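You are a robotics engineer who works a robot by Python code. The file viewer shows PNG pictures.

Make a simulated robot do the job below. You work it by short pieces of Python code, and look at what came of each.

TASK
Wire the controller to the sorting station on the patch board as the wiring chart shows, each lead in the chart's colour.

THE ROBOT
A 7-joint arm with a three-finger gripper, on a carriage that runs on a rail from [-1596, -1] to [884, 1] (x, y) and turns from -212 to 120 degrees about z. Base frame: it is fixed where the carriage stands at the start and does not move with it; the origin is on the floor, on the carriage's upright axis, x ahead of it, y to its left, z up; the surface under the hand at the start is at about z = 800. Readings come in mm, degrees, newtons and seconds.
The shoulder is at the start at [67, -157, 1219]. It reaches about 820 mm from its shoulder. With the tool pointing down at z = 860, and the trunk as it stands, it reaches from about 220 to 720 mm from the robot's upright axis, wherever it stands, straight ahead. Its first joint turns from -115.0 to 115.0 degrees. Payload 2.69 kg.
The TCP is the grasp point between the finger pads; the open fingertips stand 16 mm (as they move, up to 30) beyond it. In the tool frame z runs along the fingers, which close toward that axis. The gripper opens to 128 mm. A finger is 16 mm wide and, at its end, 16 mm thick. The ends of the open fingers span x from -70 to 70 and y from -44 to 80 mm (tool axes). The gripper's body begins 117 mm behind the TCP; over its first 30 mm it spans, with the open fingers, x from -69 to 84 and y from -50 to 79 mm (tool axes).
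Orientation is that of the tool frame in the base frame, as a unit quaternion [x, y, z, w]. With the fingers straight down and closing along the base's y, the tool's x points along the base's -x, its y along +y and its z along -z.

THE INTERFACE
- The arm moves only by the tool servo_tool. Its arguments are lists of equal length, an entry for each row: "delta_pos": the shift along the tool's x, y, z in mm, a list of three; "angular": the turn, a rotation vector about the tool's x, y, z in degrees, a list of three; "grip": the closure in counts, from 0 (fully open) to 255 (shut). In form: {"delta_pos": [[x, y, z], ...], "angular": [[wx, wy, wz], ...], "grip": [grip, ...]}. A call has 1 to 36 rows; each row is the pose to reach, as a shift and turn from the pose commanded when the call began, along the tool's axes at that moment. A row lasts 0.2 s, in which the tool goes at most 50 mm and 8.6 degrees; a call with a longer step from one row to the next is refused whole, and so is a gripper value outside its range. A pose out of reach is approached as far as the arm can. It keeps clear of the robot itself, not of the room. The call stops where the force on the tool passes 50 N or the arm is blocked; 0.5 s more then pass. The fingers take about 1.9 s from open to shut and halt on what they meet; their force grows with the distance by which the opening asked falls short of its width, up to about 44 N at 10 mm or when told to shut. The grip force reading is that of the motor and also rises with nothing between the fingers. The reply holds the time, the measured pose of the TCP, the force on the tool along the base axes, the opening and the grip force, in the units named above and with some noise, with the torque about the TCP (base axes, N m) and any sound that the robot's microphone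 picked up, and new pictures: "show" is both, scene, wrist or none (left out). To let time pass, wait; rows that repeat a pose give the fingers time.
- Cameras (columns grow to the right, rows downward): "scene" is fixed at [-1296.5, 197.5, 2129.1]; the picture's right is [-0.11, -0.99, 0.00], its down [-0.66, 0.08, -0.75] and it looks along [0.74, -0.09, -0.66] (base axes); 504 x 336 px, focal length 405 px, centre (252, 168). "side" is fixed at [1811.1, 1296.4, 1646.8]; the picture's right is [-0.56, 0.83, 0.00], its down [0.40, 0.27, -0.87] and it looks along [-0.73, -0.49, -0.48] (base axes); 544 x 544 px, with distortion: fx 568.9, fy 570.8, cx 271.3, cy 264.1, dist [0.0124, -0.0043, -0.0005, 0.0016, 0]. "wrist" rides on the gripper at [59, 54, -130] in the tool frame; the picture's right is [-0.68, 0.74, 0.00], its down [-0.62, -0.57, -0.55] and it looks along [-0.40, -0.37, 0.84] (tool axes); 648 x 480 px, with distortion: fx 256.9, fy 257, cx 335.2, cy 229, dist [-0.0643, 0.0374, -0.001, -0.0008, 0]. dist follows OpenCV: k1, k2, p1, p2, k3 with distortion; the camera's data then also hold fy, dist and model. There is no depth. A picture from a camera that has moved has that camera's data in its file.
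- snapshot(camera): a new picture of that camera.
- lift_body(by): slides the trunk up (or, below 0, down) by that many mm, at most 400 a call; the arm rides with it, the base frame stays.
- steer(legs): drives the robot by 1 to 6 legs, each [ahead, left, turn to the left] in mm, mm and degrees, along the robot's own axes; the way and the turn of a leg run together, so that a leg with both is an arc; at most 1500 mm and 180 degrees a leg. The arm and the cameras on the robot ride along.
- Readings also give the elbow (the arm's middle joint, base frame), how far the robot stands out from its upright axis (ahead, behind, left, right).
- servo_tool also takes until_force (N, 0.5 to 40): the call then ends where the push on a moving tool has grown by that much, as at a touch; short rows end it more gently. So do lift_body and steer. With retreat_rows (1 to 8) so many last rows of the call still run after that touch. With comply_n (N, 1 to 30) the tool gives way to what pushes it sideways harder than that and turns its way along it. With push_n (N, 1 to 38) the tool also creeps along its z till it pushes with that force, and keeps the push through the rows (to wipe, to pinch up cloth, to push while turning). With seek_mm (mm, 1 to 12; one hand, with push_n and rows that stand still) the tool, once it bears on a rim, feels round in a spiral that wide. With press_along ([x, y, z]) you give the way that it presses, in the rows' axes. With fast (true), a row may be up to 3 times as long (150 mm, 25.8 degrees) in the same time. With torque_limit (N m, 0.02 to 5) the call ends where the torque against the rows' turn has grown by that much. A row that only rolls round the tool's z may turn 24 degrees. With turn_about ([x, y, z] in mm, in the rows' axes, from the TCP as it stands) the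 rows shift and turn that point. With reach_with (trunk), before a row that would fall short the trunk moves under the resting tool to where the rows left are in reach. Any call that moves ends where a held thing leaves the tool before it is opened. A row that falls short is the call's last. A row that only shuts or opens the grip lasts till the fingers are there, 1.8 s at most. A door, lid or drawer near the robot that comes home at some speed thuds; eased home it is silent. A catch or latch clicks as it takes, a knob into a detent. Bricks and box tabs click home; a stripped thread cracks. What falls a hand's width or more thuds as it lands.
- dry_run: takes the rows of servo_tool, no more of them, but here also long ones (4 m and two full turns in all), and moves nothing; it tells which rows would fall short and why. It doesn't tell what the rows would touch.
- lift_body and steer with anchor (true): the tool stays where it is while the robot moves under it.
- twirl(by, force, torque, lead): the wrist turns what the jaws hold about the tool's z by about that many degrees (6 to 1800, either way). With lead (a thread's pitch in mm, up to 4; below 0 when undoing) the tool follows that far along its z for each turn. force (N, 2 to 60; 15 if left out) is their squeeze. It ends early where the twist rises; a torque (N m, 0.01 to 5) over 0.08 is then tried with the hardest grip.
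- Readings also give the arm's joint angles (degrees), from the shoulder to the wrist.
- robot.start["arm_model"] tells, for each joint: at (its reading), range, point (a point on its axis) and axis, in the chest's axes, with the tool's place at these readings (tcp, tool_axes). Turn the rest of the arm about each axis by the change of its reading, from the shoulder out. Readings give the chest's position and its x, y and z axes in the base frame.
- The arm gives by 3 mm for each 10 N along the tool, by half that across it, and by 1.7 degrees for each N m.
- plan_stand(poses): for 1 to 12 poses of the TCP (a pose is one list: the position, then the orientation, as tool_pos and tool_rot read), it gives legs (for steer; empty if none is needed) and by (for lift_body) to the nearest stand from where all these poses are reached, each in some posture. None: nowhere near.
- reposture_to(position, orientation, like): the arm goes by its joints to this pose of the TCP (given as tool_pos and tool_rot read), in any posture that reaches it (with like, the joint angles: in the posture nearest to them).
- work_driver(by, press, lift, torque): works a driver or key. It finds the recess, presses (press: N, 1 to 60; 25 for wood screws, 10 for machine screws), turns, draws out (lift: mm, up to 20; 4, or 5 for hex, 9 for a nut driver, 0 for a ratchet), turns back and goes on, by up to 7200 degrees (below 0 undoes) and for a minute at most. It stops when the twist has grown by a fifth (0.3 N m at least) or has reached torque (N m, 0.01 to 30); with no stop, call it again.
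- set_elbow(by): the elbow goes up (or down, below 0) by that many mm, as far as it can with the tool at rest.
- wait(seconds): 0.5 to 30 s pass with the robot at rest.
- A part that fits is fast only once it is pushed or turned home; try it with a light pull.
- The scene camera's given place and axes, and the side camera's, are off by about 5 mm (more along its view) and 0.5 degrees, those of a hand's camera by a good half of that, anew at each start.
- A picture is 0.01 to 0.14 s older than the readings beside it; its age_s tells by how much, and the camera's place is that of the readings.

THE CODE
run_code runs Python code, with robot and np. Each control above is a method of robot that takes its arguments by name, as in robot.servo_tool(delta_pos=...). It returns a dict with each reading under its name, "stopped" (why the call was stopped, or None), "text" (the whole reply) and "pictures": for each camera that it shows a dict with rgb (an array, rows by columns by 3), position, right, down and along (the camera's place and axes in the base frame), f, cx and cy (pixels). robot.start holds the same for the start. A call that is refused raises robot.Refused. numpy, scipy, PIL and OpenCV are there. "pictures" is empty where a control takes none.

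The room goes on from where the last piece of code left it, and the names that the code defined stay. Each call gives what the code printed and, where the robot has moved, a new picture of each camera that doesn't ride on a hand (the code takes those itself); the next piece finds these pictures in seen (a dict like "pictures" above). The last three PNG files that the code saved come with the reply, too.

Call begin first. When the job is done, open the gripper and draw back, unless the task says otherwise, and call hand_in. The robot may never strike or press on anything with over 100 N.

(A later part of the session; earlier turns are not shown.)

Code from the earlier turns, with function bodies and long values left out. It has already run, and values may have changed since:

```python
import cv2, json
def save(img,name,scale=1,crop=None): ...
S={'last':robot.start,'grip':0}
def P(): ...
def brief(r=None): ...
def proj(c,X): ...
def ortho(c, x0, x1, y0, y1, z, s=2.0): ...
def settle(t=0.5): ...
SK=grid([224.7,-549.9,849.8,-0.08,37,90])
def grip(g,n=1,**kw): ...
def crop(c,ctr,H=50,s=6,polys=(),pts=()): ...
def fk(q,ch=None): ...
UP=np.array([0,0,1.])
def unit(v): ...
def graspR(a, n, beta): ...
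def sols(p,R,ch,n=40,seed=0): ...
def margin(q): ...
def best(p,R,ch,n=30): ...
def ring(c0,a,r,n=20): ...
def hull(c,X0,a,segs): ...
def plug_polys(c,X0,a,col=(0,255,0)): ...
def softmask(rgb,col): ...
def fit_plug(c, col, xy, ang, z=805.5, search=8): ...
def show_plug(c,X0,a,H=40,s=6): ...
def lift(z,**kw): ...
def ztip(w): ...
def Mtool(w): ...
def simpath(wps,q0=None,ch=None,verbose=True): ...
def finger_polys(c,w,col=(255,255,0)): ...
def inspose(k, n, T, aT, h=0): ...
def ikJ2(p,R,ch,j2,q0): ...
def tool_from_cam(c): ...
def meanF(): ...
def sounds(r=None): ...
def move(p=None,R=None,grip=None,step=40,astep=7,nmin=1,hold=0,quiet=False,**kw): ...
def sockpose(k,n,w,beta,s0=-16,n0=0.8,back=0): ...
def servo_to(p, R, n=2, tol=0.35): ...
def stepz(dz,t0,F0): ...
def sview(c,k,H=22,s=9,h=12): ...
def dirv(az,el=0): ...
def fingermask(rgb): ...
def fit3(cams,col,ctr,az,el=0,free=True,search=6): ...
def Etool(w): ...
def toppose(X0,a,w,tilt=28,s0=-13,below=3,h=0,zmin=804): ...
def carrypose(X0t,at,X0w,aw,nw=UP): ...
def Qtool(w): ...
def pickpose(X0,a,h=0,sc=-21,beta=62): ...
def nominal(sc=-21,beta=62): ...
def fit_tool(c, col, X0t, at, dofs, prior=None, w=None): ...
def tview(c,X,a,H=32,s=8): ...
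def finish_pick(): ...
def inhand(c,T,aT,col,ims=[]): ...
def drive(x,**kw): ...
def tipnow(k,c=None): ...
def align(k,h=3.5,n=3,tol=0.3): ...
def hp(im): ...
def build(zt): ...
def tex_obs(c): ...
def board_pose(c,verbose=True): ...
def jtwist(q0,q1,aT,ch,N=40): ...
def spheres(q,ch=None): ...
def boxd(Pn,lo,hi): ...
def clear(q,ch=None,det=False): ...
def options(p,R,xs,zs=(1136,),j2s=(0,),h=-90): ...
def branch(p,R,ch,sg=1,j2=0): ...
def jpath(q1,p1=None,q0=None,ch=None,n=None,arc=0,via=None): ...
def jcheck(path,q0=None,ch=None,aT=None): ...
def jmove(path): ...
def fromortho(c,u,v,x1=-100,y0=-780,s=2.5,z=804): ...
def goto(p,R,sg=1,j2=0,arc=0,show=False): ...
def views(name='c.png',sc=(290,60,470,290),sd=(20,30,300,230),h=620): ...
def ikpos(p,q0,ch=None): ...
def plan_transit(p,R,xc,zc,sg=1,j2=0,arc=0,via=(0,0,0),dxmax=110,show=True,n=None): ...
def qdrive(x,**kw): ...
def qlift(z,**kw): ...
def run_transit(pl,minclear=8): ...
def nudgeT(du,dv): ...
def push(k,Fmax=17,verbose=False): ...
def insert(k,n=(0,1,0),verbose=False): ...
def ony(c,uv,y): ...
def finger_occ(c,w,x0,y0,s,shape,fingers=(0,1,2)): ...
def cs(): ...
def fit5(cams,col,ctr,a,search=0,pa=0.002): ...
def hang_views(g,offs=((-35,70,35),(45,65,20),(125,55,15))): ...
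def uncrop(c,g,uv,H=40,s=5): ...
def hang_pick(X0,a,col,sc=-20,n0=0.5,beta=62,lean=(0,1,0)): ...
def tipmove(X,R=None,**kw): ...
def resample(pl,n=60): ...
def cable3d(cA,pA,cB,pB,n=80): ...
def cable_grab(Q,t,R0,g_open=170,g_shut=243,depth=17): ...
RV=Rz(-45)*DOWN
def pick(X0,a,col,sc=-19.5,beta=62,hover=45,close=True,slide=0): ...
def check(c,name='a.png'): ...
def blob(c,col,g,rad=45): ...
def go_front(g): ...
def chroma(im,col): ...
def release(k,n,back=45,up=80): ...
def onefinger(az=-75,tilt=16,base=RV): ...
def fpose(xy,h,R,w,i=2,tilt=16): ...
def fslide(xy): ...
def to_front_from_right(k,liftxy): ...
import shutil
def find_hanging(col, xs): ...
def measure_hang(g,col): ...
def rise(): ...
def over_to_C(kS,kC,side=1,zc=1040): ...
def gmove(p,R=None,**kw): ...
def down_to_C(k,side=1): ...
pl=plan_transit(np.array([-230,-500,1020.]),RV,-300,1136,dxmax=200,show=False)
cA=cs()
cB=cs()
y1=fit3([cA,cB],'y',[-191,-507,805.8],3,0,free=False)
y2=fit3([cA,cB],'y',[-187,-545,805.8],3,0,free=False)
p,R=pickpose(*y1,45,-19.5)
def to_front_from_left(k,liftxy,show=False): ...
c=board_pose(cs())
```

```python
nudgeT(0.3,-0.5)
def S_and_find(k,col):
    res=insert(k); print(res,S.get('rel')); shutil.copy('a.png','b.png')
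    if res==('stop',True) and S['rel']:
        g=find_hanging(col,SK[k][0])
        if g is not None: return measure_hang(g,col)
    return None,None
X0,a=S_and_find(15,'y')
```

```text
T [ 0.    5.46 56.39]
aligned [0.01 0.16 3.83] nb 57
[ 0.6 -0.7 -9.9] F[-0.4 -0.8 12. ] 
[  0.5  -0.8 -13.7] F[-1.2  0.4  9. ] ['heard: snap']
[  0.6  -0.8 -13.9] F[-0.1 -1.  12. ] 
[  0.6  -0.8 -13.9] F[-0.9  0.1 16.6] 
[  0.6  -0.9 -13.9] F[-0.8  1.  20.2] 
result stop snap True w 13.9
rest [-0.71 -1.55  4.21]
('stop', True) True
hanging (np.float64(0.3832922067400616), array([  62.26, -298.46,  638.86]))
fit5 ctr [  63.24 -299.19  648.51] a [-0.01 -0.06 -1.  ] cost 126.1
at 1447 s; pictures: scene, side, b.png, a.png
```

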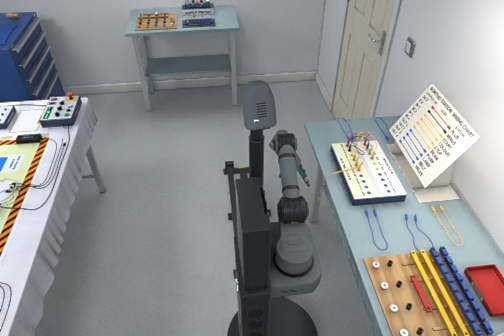

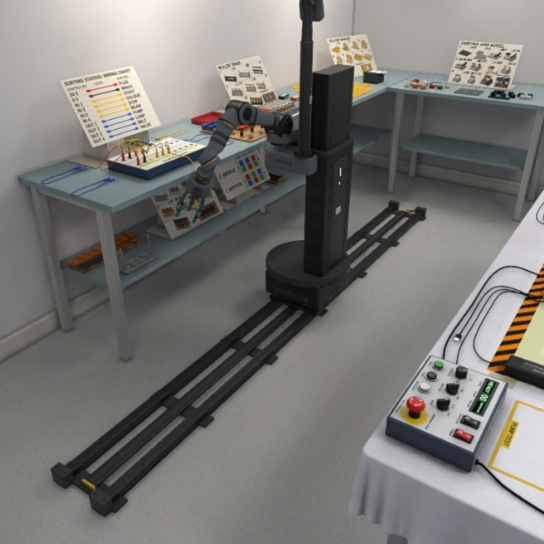

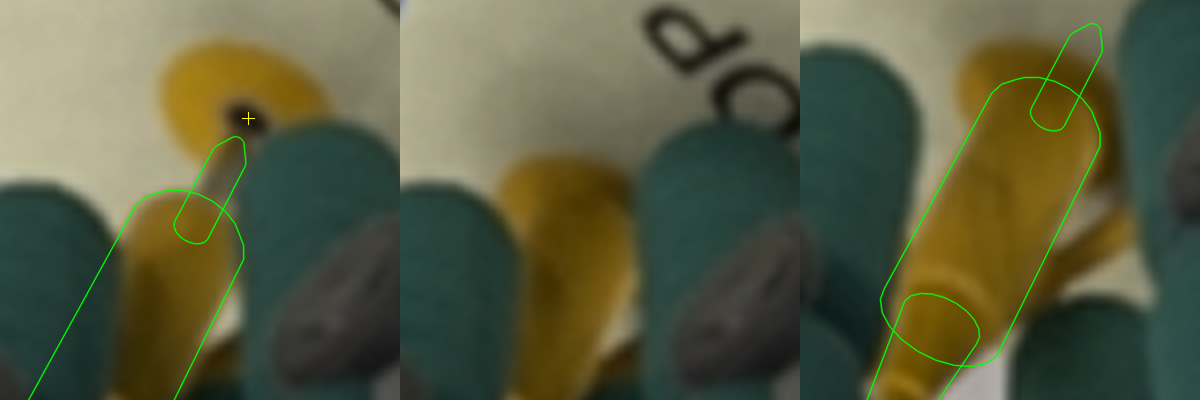

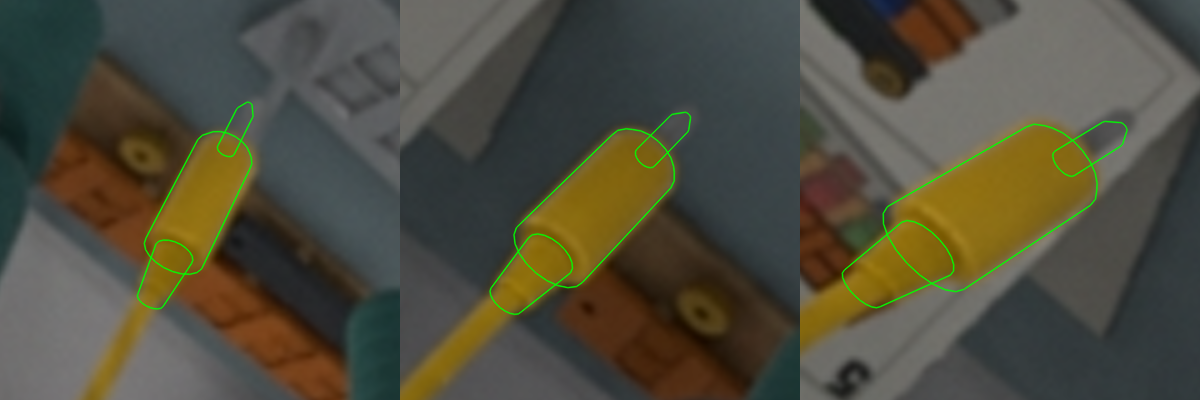

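```python
def pick_and_over(X0,a,col,kS,kC,side=1):
    ctr=X0-13*a; a=unit(a+np.array([0,0,-1.])); X0=ctr+13*a
    move([X0[0],-235,X0[2]+70]); c=hang_pick(X0,a,col,sc=-19.5); shutil.copy('a.png','b.png')
    if 12<S['last']['grip_width']<15:
        ok=over_to_C(kS,kC,side); print('over',ok); c=board_pose(cs()); check(c); views(sd=(60,70,260,220),sc=(290,85,420,215),h=450)
pick_and_over(X0,a,'y',15,4)
```

```text
pose err [-0.11 -0.62 -0.04]
w 14.3 43.9
in hand: along, n, pitch/2 [ 1.23 -0.34  0.14] 17.2
T [ 0.    7.44 55.62] beta 62.281664452978255
over True
board 3 24 corr [ 0.14  1.61 -0.12 -0.03 -0.06 -0.02] rms 0.05
at 1492 s; pictures: scene, side, b.png, a.png, c.png
```

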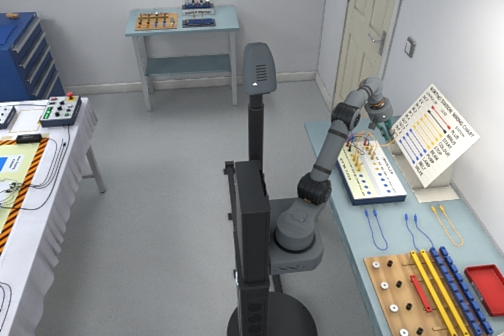

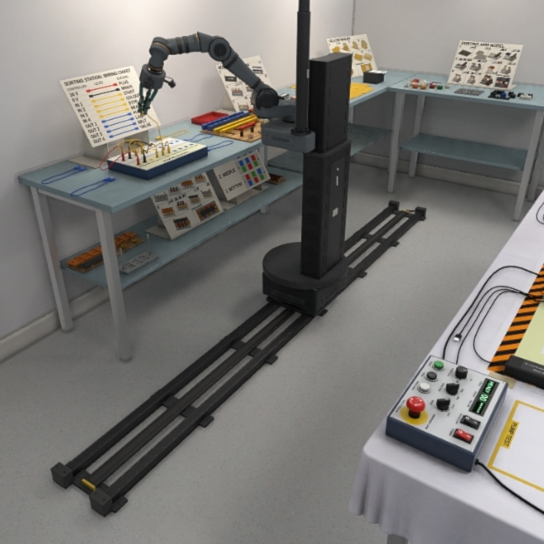

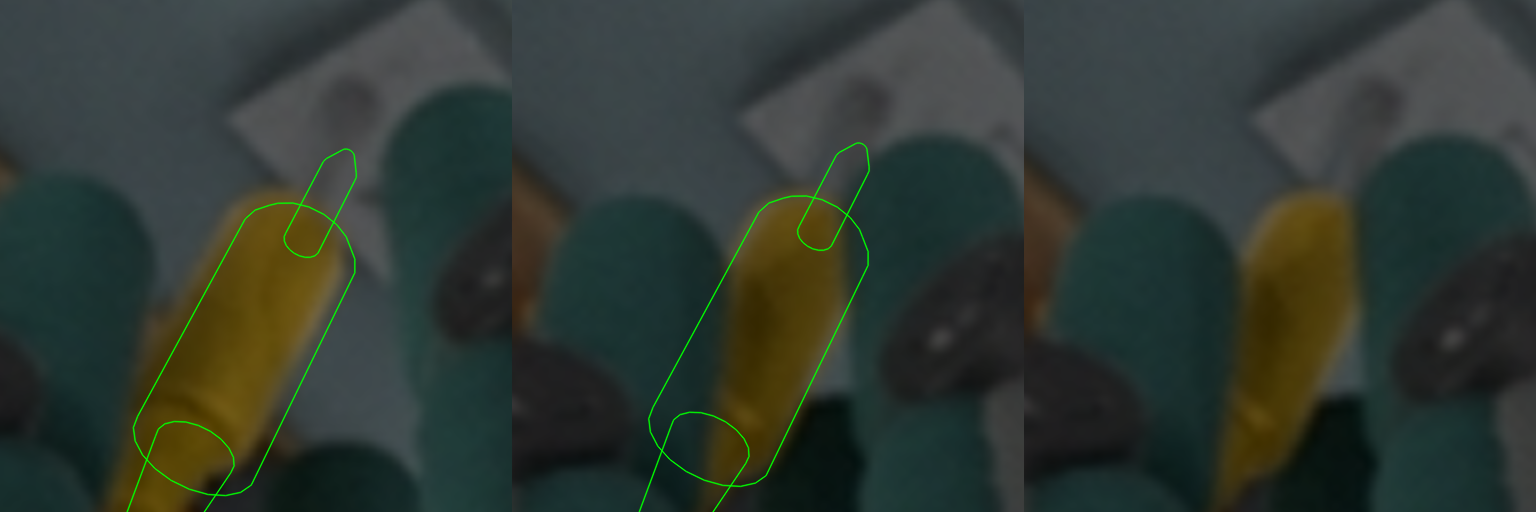

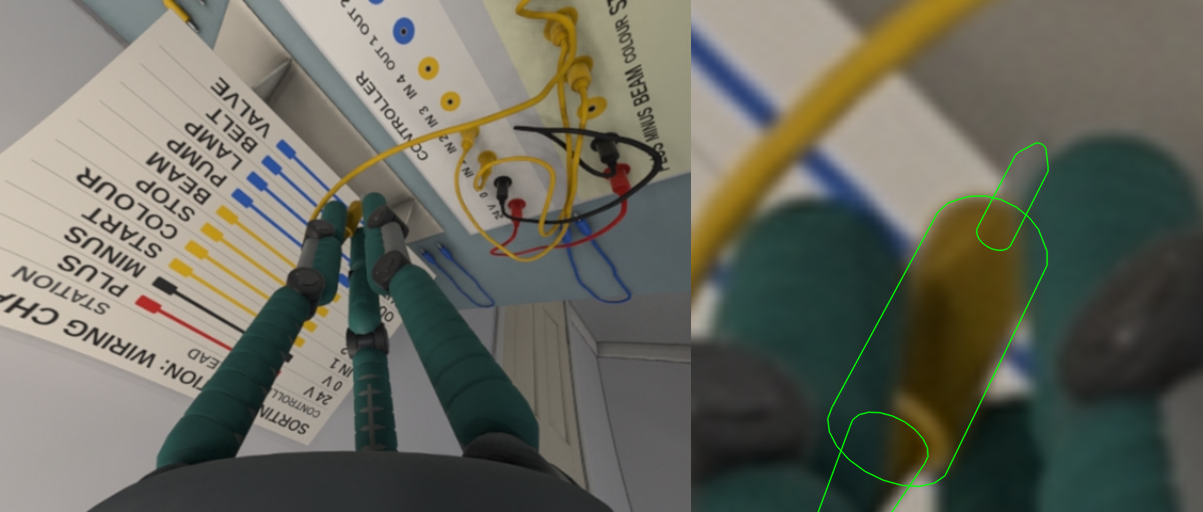

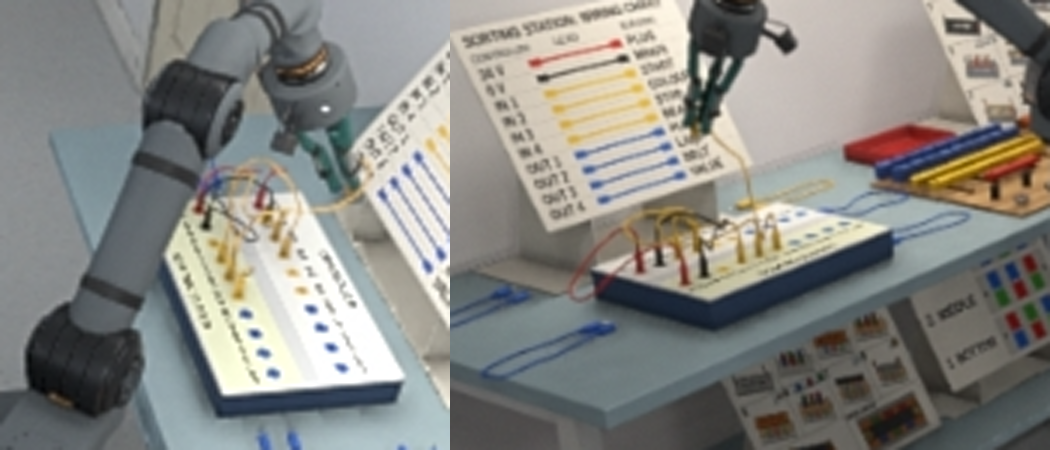

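```python
c=cs(); print(S['last']['grip_width'],P())
nudgeT(0,-0.6)
if down_to_C(4): print(insert(4))
brief()
```

```text
14.3 [  57.7 -570.  1040.9]
T [ 0.    7.47 56.79]
aligned [-0.5  -0.21  3.36] nb 31
[ -0.1  -1.1 -13.9] F[ 0.3 -1.2  8.5] ['heard: snap']
[ -0.1  -1.1 -14.2] F[-0.2  0.8 11.6] 
[ -0.1  -1.2 -14.3] F[-0.4  1.2 15.4] 
[ -0.1  -1.2 -14.3] F[-0.6  1.5 16.8] 
[ -0.   -1.2 -14.3] F[-1.3  0.2 20.5] 
result stop snap True w 14.3
rest [ 0.83 -1.42  7.  ]
('stop', True)
t 1562.7 pos [77.0, -485.0, 969.1] q [-0.001, 0.97, -0.242, 0.002] F [0.4, 0.0, 0.1] w 22.9 gf 0.0 J [-64.4, 9.1, 30.8, 87.5, -45.9, 57.3, -32.3] stop None
at 1563 s; pictures: scene, side, a.png
```

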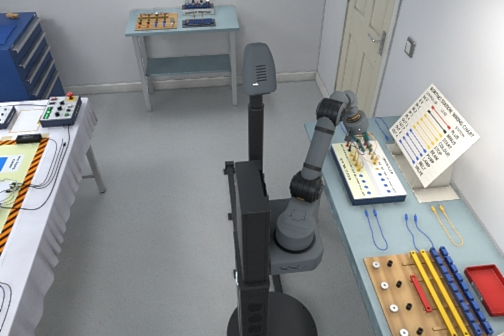

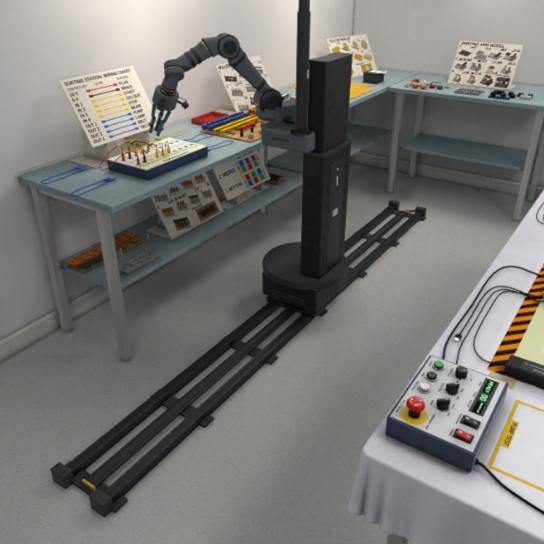

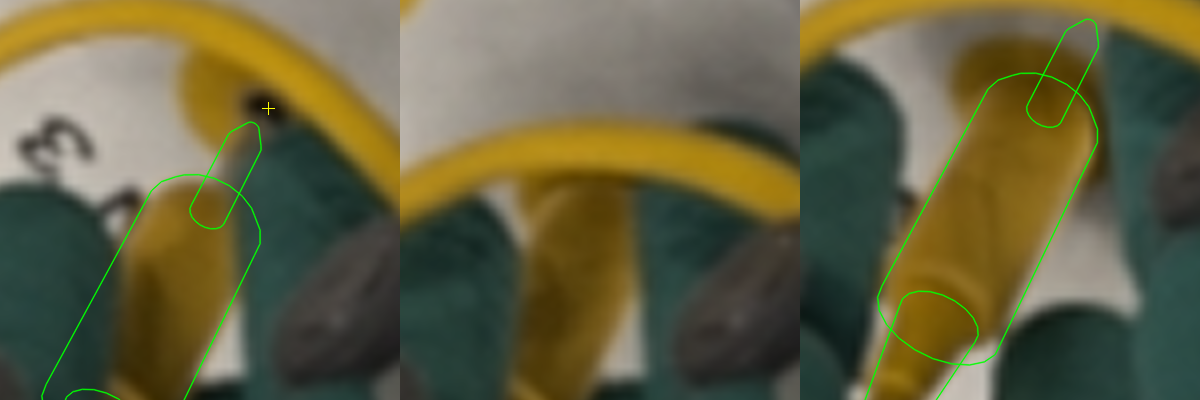

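```python
r=move(S['cp']+[0,30,70],step=12,until_force=3); brief()
c=cs(); save(cv2.resize(c['rgb'],(1296,960),interpolation=cv2.INTER_CUBIC),'a.png'); views('b.png')
```

```text
t 1566.2 pos [77.0, -456.4, 1038.6] q [-0.001, 0.97, -0.241, 0.002] F [-0.4, 0.1, 0.4] w 22.9 gf 0.1 J [-65.2, 6.6, 24.1, 81.4, -47.2, 72.7, -41.3] stop None
at 1567 s; pictures: scene, side, a.png, b.png
```

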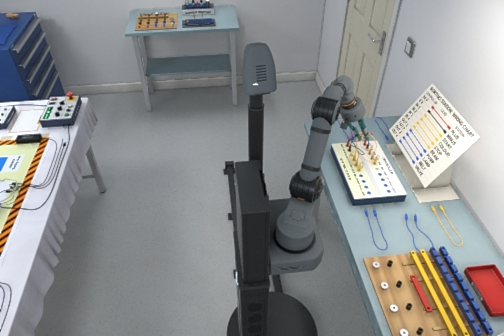

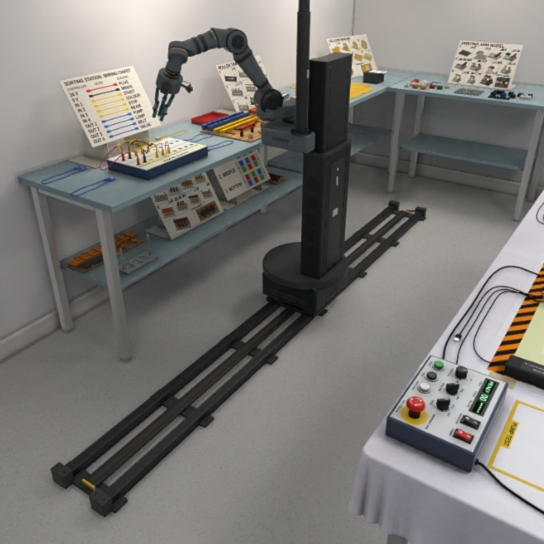

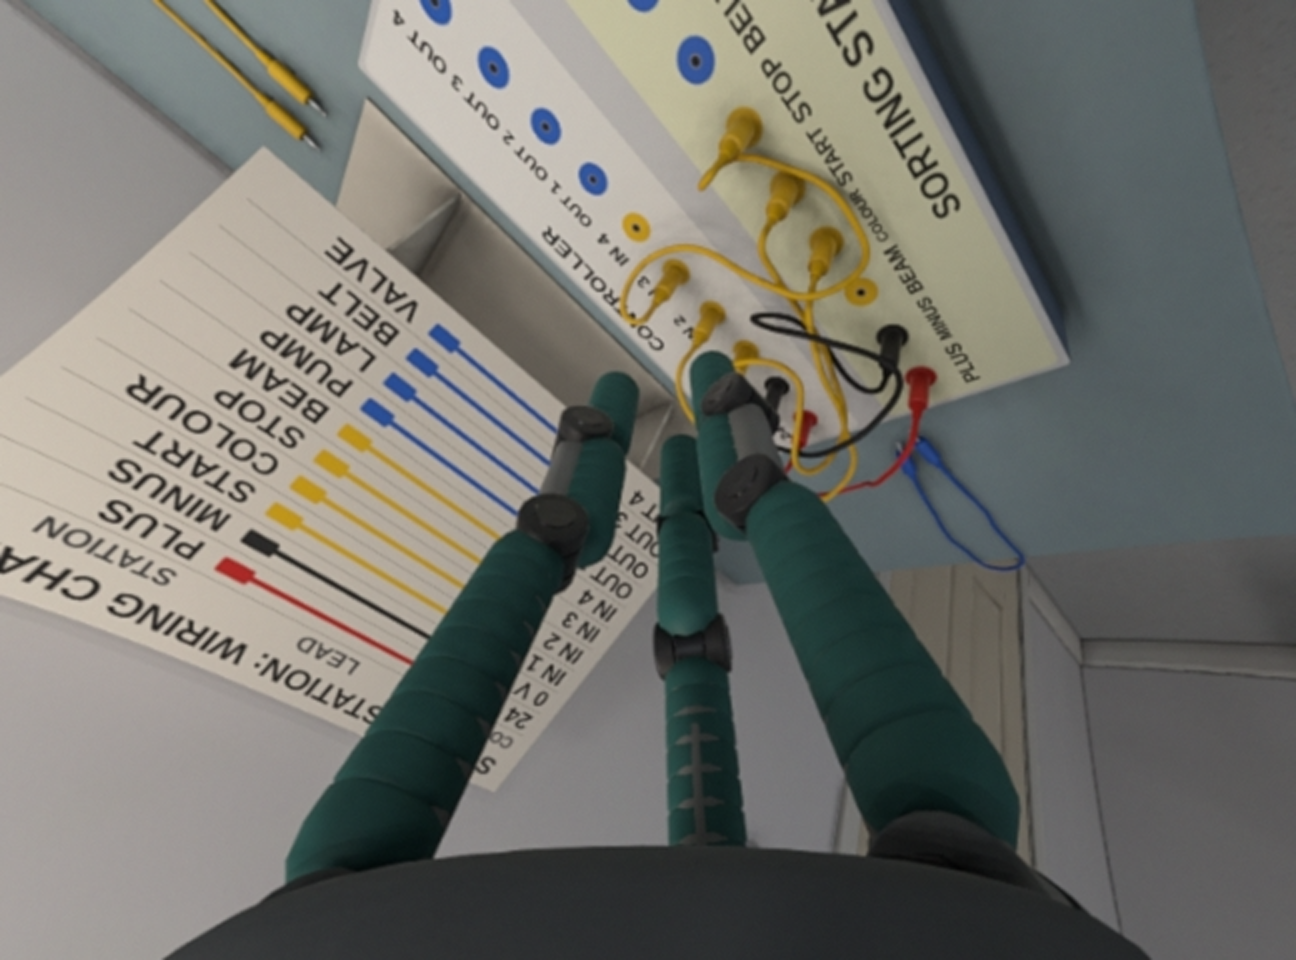

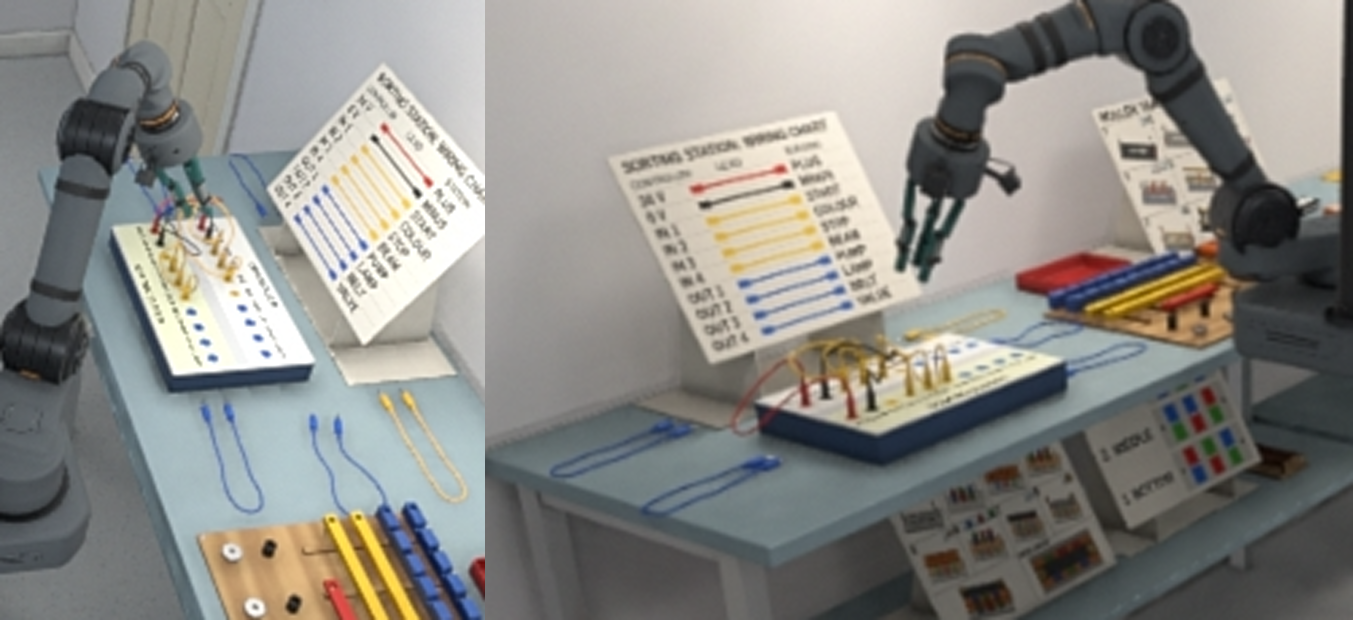

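```python
LC=[c]
move([150,-400,1040]); settle(); LC.append(cs())
move([20,-400,1000]); settle(); LC.append(cs())
LC=[board_pose(k) for k in LC]
save(np.hstack([crop(k,proj(k,SK[12]+[-15,-15,25])[0],70,4) for k in LC]),'a.png')
for ctr in ([-197,-728,805.8],):
    a=dirv(0); X0=np.array(ctr)+13*a
    for beta in (62,57):
        p,R=pickpose(X0,a,0,-19.5,beta); print(p, p-R.apply([0,0,280]))
        print(options(p,R,(-700,-600,-550,-500,-450,-400,-350),zs=(965,1000,1050,1100),j2s=(0,)))
```

```text
board 5 45 corr [-0.42  0.85  0.64  0.1  -0.04  0.  ] rms 0.05
board 5 29 corr [-1.15  0.48  0.7   0.17 -0.09 -0.05] rms 0.04
board 8 51 corr [-0.18  1.34  0.25  0.01  0.01  0.07] rms 0.04
[-222.37 -728.    825.89] [-469.6  -728.    957.34]
[(-600, 965, [-11, 0, 80, 24, 39, 88, -33], 16), (-600, 965, [-11, 0, 80, 24, -90, -88, -162], 15), (-550, 965, [-7, 0, 74, 37, 40, 89, -42], 20), (-550, 1000, [-7, 0, 79, 35, 41, 87, -44], 17), (-550, 1050, [-7, 0, 90, 23, 40, 88, -43], 16), (-500, 965, [-3, 0, 72, 41, 38, 92, -47], 23), (-500, 1000, [-3, 0, 77, 40, 39, 90, -50], 17), (-500, 1050, [-3, 0, 86, 32, 39, 90, -50], 18), (-450, 965, [2, 0, 72, 42, 34, 96, -51], 12), (-450, 1000, [2, 0, 77, 40, 36, 95, -53], 13), (-450, 1050, [2, 0, 86, 32, 36, 94, -54], 13), (-400, 965, [6, 0, 74, 39, 30, 102, -54], 11), (-400, 1000, [6, 0, 78, 36, 31, 100, -56], 18), (-400, 1050, [6, 0, 89, 26, 31, 101, -56], 13), (-350, 965, [10, 0, 78, 29, 24, 111, -55], 15), (-350, 965, [10, 0, 78, 29, -84, -111, -163], 15), (-350, 1000, [10, 0, 84, 25, 25, 109, -56], 13)]
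[-220.69 -728.    827.22] [-455.52 -728.    979.72]
[(-550, 965, [-8, 0, 73, 35, 34, 88, -37], 29), (-550, 1000, [-8, 0, 77, 34, 36, 86, -39], 32), (-550, 1050, [-8, 0, 85, 27, 37, 85, -40], 37), (-500, 965, [-4, 0, 70, 41, 33, 90, -42], 32), (-500, 1000, [-4, 0, 74, 40, 35, 88, -45], 36), (-500, 1050, [-4, 0, 82, 35, 36, 86, -47], 33), (-450, 965, [0, 0, 70, 42, 30, 94, -47], 31), (-450, 1000, [0, 0, 74, 42, 32, 92, -49], 32), (-450, 1050, [0, 0, 81, 37, 34, 90, -51], 38), (-450, 1100, [0, 0, 95, 18, 31, 93, -48], 36), (-400, 965, [5, 0, 71, 40, 27, 100, -50], 27), (-400, 1000, [5, 0, 75, 39, 28, 97, -52], 27), (-400, 1050, [5, 0, 82, 34, 30, 95, -54], 34), (-350, 965, [9, 0, 74, 32, 22, 107, -53], 31), (-350, 965, [9, 0, 74, 32, -90, -107, -164], 31), (-350, 1000, [9, 0, 78, 32, 23, 105, -54], 31), (-350, 1050, [9, 0, 87, 23, 23, 104, -55], 33)]
at 1571 s; pictures: scene, side, a.png
```

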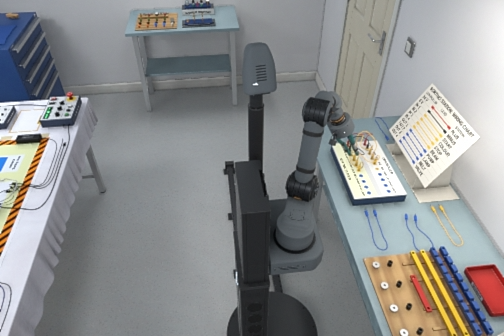

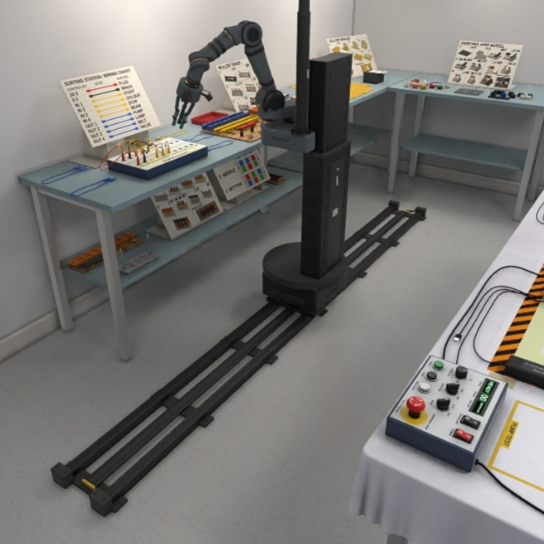

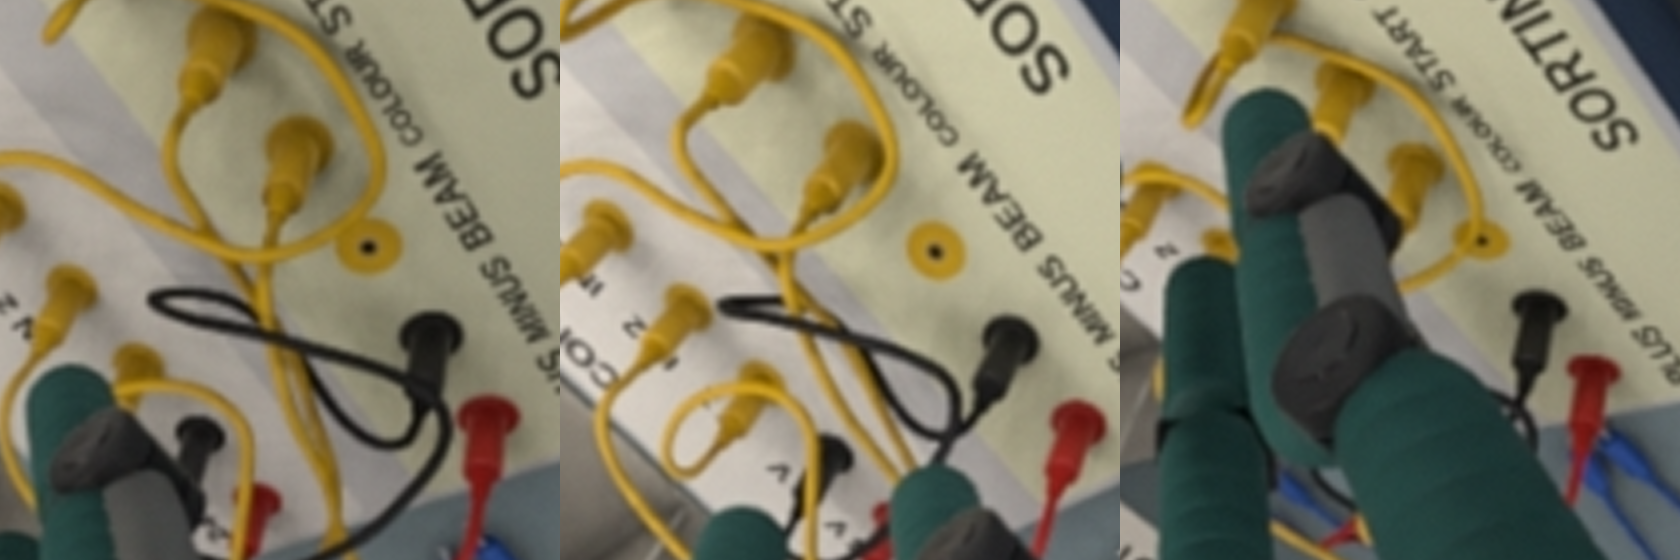

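```python
move([20,-420,1040])
pl=plan_transit(np.array([-250,-520,1020.]),RV,-400,1070,dxmax=200,show=False); print(pl['worst'],pl['lo']); run_transit(pl)
grip(0)
CV=[]
for p in ([-250,-520,960],[-270,-650,950],[-300,-690,930]):
    r=move(p,RV); settle(); CV.append(cs())
    if r.get('bad'): break
brief()
save(np.hstack([ortho(CV[0],-420,-130,-680,-400,805,2.0),ortho(CV[1],-420,-130,-840,-560,805,2.0),ortho(CV[-1],-420,-130,-840,-560,805,2.0)]),'a.png')
```

```text
190.7317021390043 963.20830058875
t 1582.7 pos [-299.2, -690.0, 930.1] q [0.385, 0.923, 0.0, -0.001] F [0.0, -0.1, -1.0] w 127.9 gf 0.0 J [-8.6, 0.3, 50.5, 51.1, -28.3, 93.9, -64.4] stop None
at 1583 s; pictures: scene, side, a.png
```

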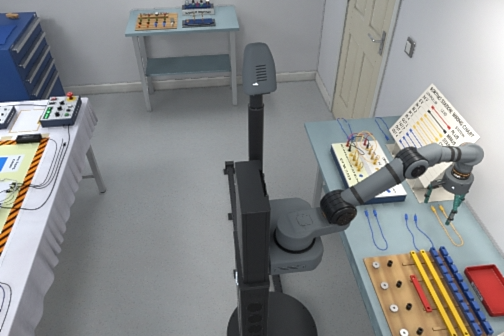

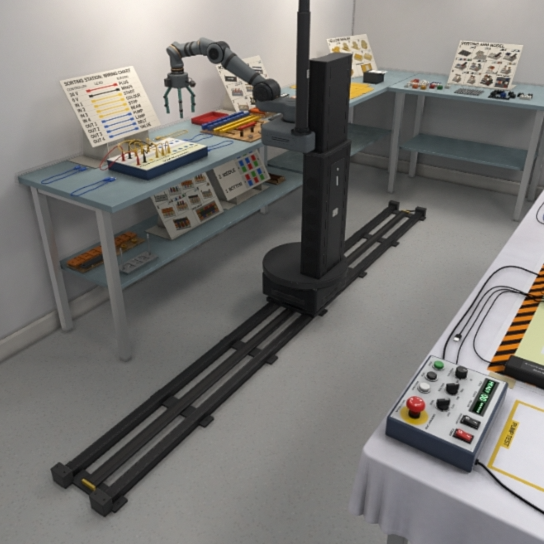

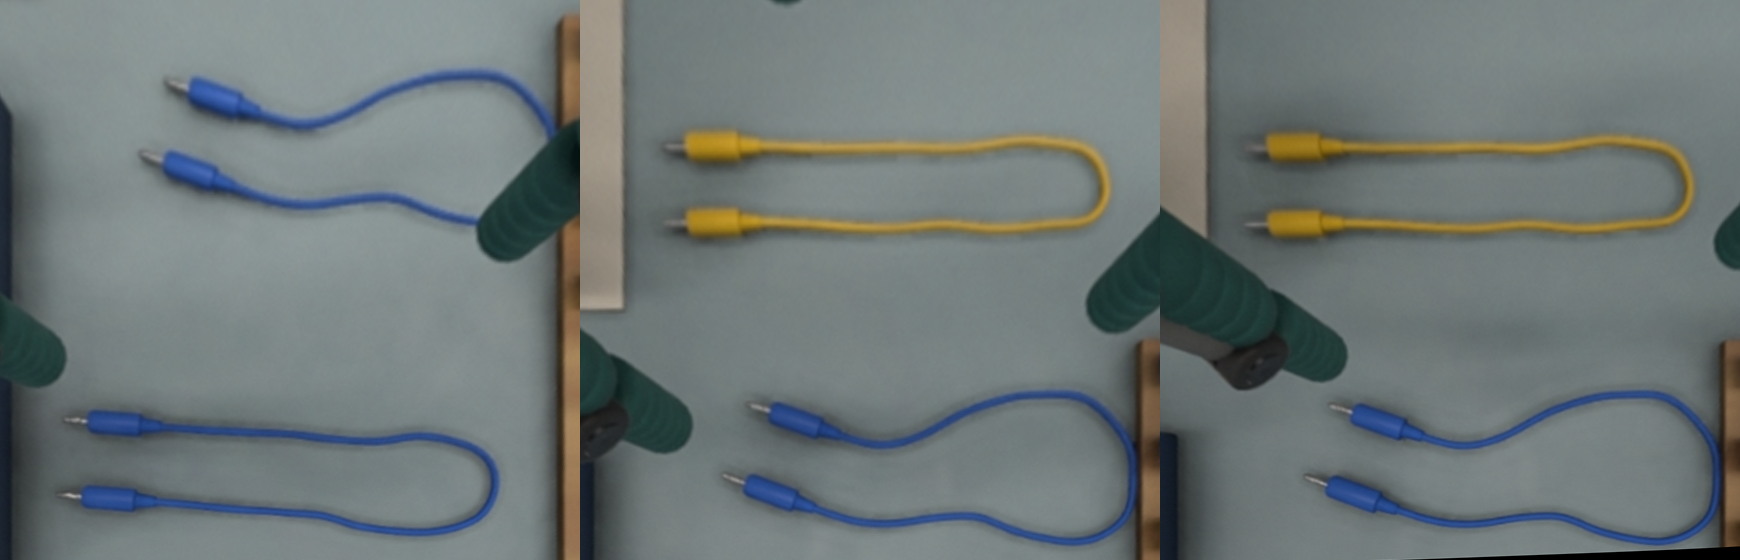

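```python
X0,a=fit3(CV[1:],'y',[-197,-729,805.8],0,0,free=False)
XB3,aB3=fit3(CV[:1],'b',[-186,-431,805.8],-3,0,free=False)
XB4,aB4=fit3(CV[1:],'b',[-226,-594,805.8],20,0,free=False) if False else fit3(CV[1:],'b',[-226,-594,805.8],-20,0,free=False)
save(np.hstack([show_plug(CV[1],X0,a),show_plug(CV[0],XB3,aB3),show_plug(CV[1],XB4,aB4)]),'b.png')
grip(210)
move([-290,-640,960])
p,R=pickpose(X0,a,45,-19.5); p1=p+[-30,40,40]
print(options(p1,R,(-520,),zs=(1000,)), options(p,R,(-520,),zs=(1000,)))
pl=plan_transit(p1,R,-520,1000,show=True,n=3); print(pl['worst'],pl['lo'])
```

```text
fit ctr [-198.79 -728.48  805.8     0.11    0.  ] score 0.41
fit ctr [-185.16 -431.09  805.8    -4.7     0.  ] score 0.42
fit ctr [-226.45 -593.47  805.8   -19.88    0.  ] score 0.41
[(-520, 1000, [-2, 0, 55, 67, 40, 89, -54], 85)] [(-520, 1000, [-4, 0, 72, 40, 38, 92, -45], 52)]
-436 1044 [ -6.   0.  40.  67.  -3.  87. -58.] [-277. -656.  944.] a [ 0.69  0.25 -0.68] z [ 0.36  0.01 -0.93] clear 134 tipz 880 tw 6
-478 1022 [ -2.   0.  47.  65.  19.  88. -56.] [-266. -672.  927.] a [ 0.92  0.16 -0.36] z [ 0.67  0.03 -0.74] clear 127 tipz 871 tw 15
-520 1000 [ -2.   0.  55.  67.  40.  89. -54.] [-254. -689.  911.] a [ 1.  0. -0.] z [ 0.88  0.   -0.47] clear 85 tipz 868 tw 27
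84.5941785942758 868.011229864907
at 1585 s; pictures: scene, side, b.png
```

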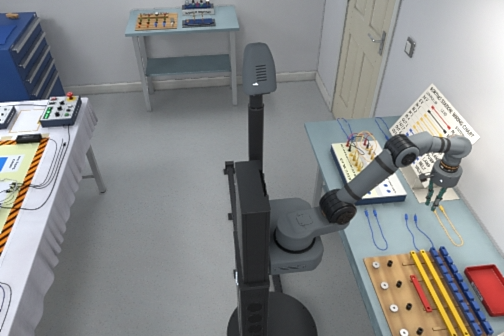

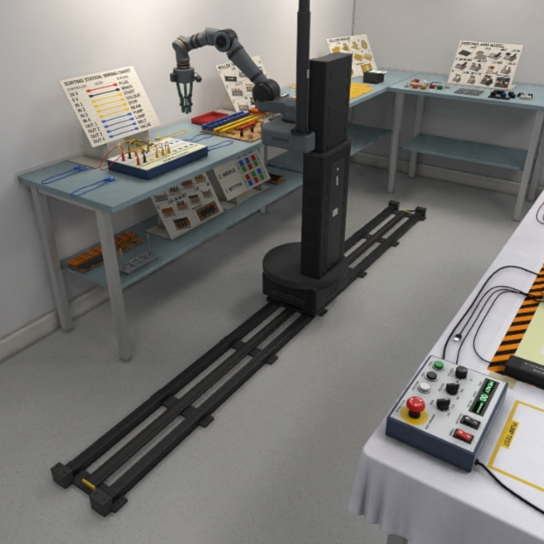

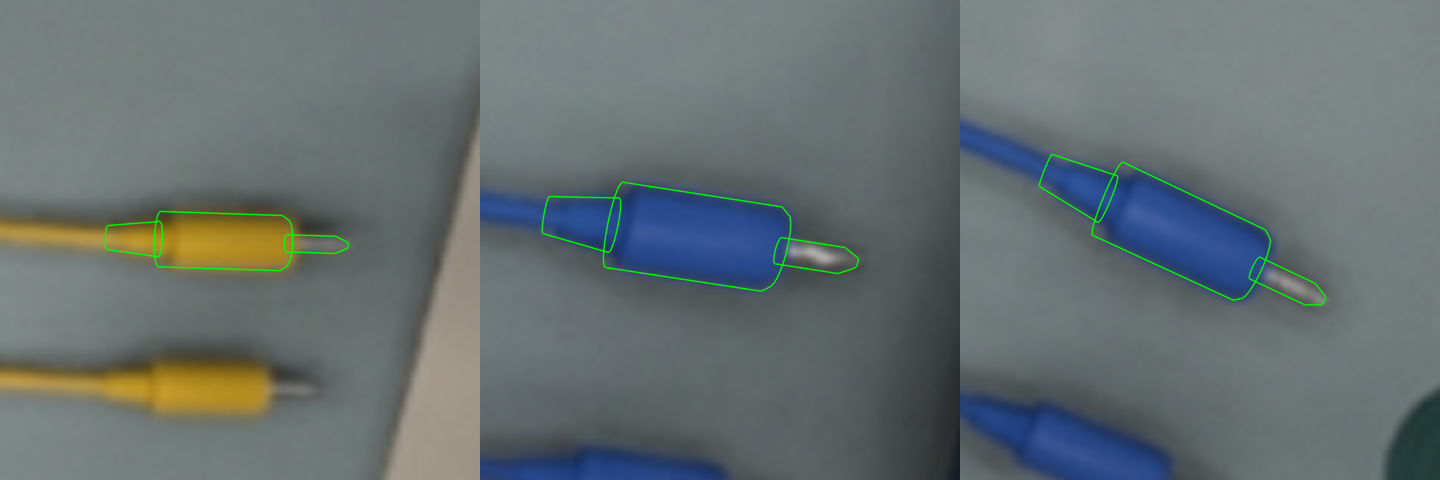

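```python
run_transit(pl); brief()
X0=X0+[1.0,0,0]
c=pick(X0,a,'y',slide=30); brief()
views('b.png',sc=(380,130,504,300),sd=(120,40,300,180),h=500)
```

```text
t 1596.0 pos [-254.9, -688.2, 911.7] q [0.607, 0.604, 0.366, 0.364] F [0.1, 0.0, 0.5] w 22.3 gf 0.1 J [-2.3, 1.2, 55.3, 66.6, 40.3, 89.1, -54.4] stop None
touch at [-0.14 -0.17  2.11] True
along, side, yaw/2 [-1.03  0.47  0.24] 10.2
grip 13.1 13.1
in hand: along, n, pitch/2 [ 2.05 -1.2  -0.01] 12.1
T [ 0.    5.16 56.6 ] beta 61.98020563704519
t 1611.1 pos [-221.7, -727.9, 847.1] q [0.606, 0.606, 0.365, 0.364] F [0.4, 0.8, 0.4] w 13.1 gf 44.0 J [-3.9, -0.2, 75.0, 39.2, 39.0, 90.0, -46.4] stop None
at 1612 s; pictures: scene, side, a.png, b.png
```

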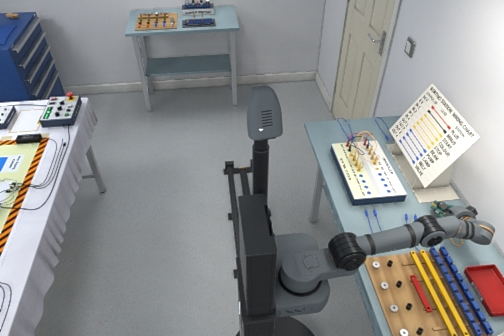

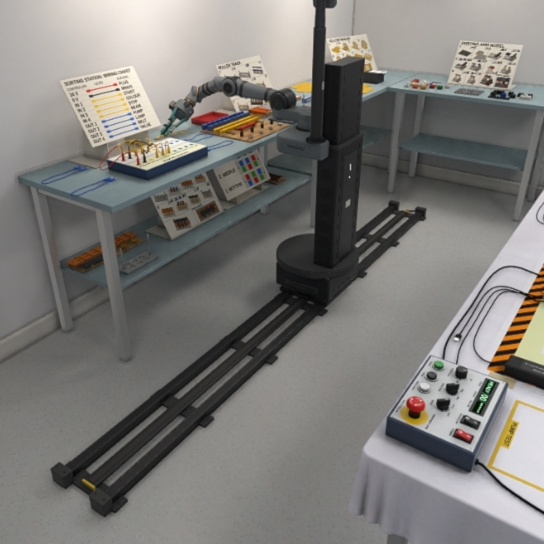

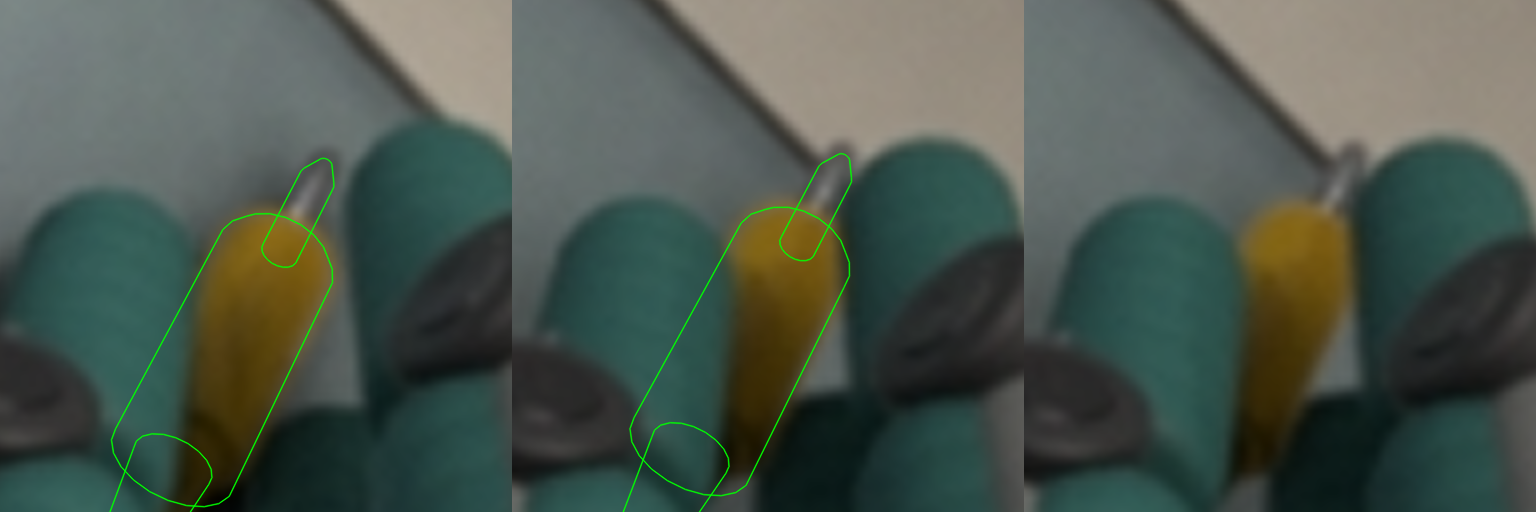

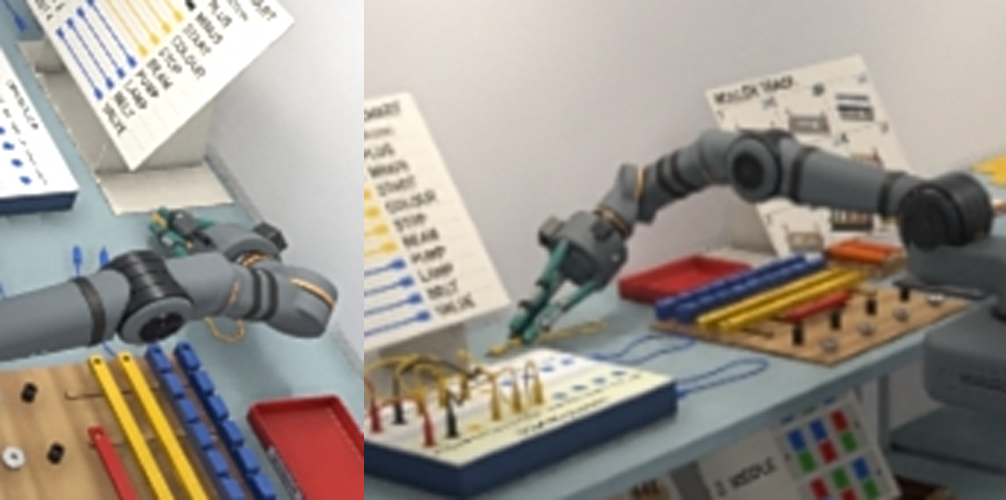

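```python
move(S['cp']+[-35,10,45],step=15)
to_front_from_left(12,(-270,-700))
c=board_pose(cs()); check(c); views(sd=(60,70,260,220),sc=(290,85,420,215),h=450)
```

```text
107.79258497621072 1257.6180331345874 -72
t 1653.0 pos [152.2, -386.1, 947.3] q [0.001, 0.97, -0.242, 0.0] F [-0.7, 0.4, 0.8] w 12.4 gf 43.4 J [-69.8, 2.9, 26.3, 102.5, -51.2, 53.6, -12.1] stop None
board 6 39 corr [-0.98  1.96  0.5  -0.06  0.06  0.06] rms 0.05
at 1656 s; pictures: scene, side, b.png, a.png, c.png
```

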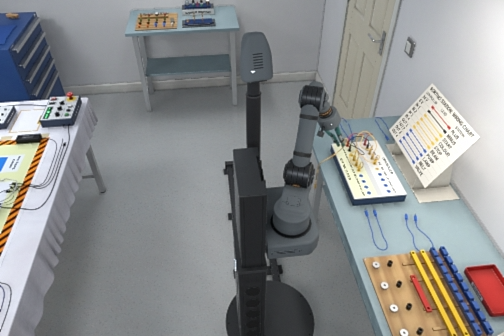

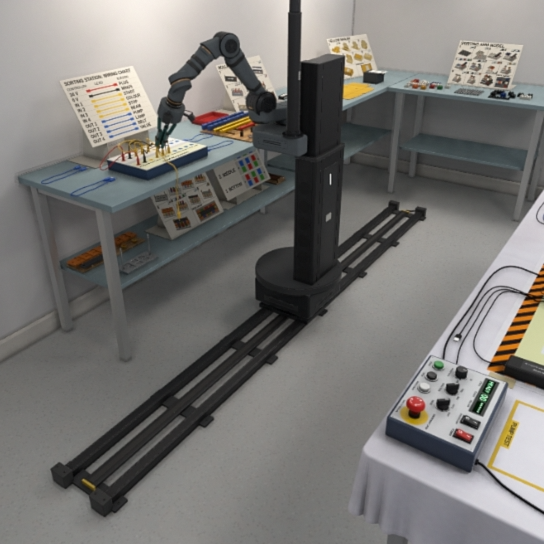

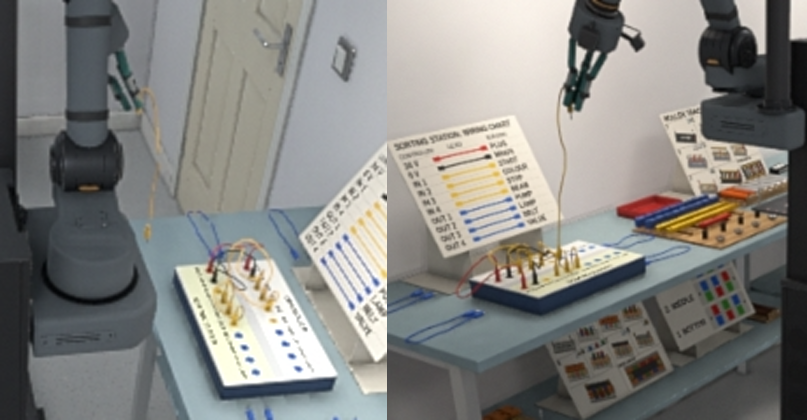

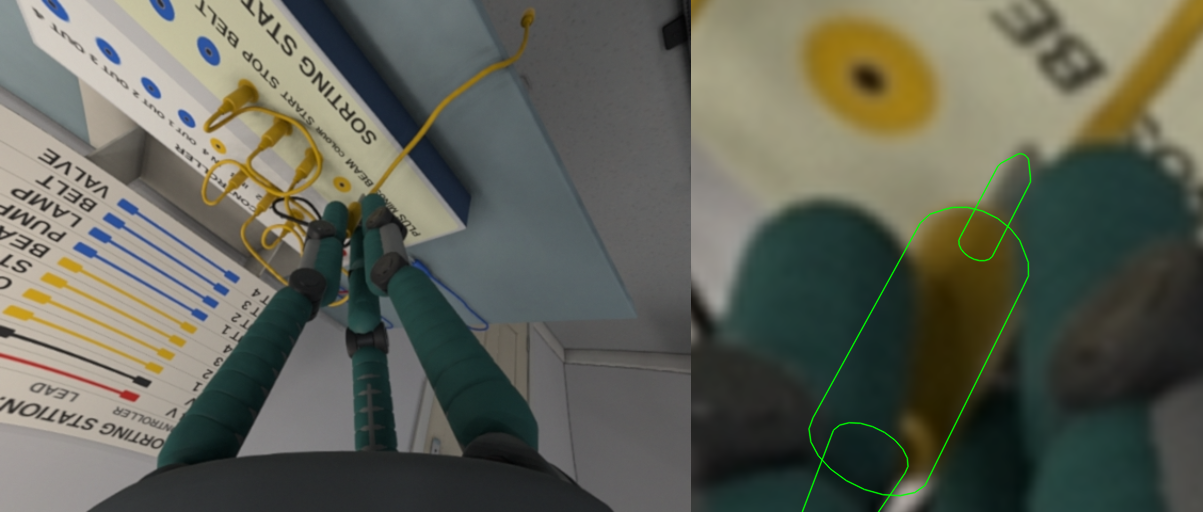

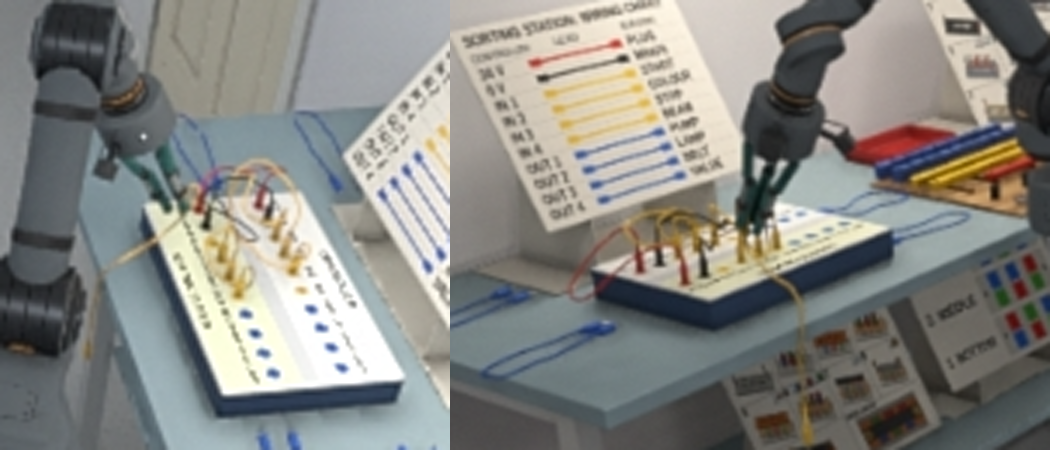

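```python
Tsave=(S['T'].copy(),S['aT'].copy())
c=cs()
X,at,x,f=fit_tool(c,'y',S['T']-13*S['aT'],S['aT'],[('t',S['aT']),('t',unit(np.cross([1,0,0],-S['aT']))),('r',[1,0,0])],prior=[0.3,1,1]); print(x,f,X+13*at)
save(np.hstack([tview(c,X,at),crop(c,(330,195),32,8),crop(c,(335,180),16,16)]),'a.png')
```

```text
[-0.19 -0.32 -0.23] 9.812797778542198 [ 0.    5.03 56.45]
at 1659 s; pictures: scene, side, a.png
```

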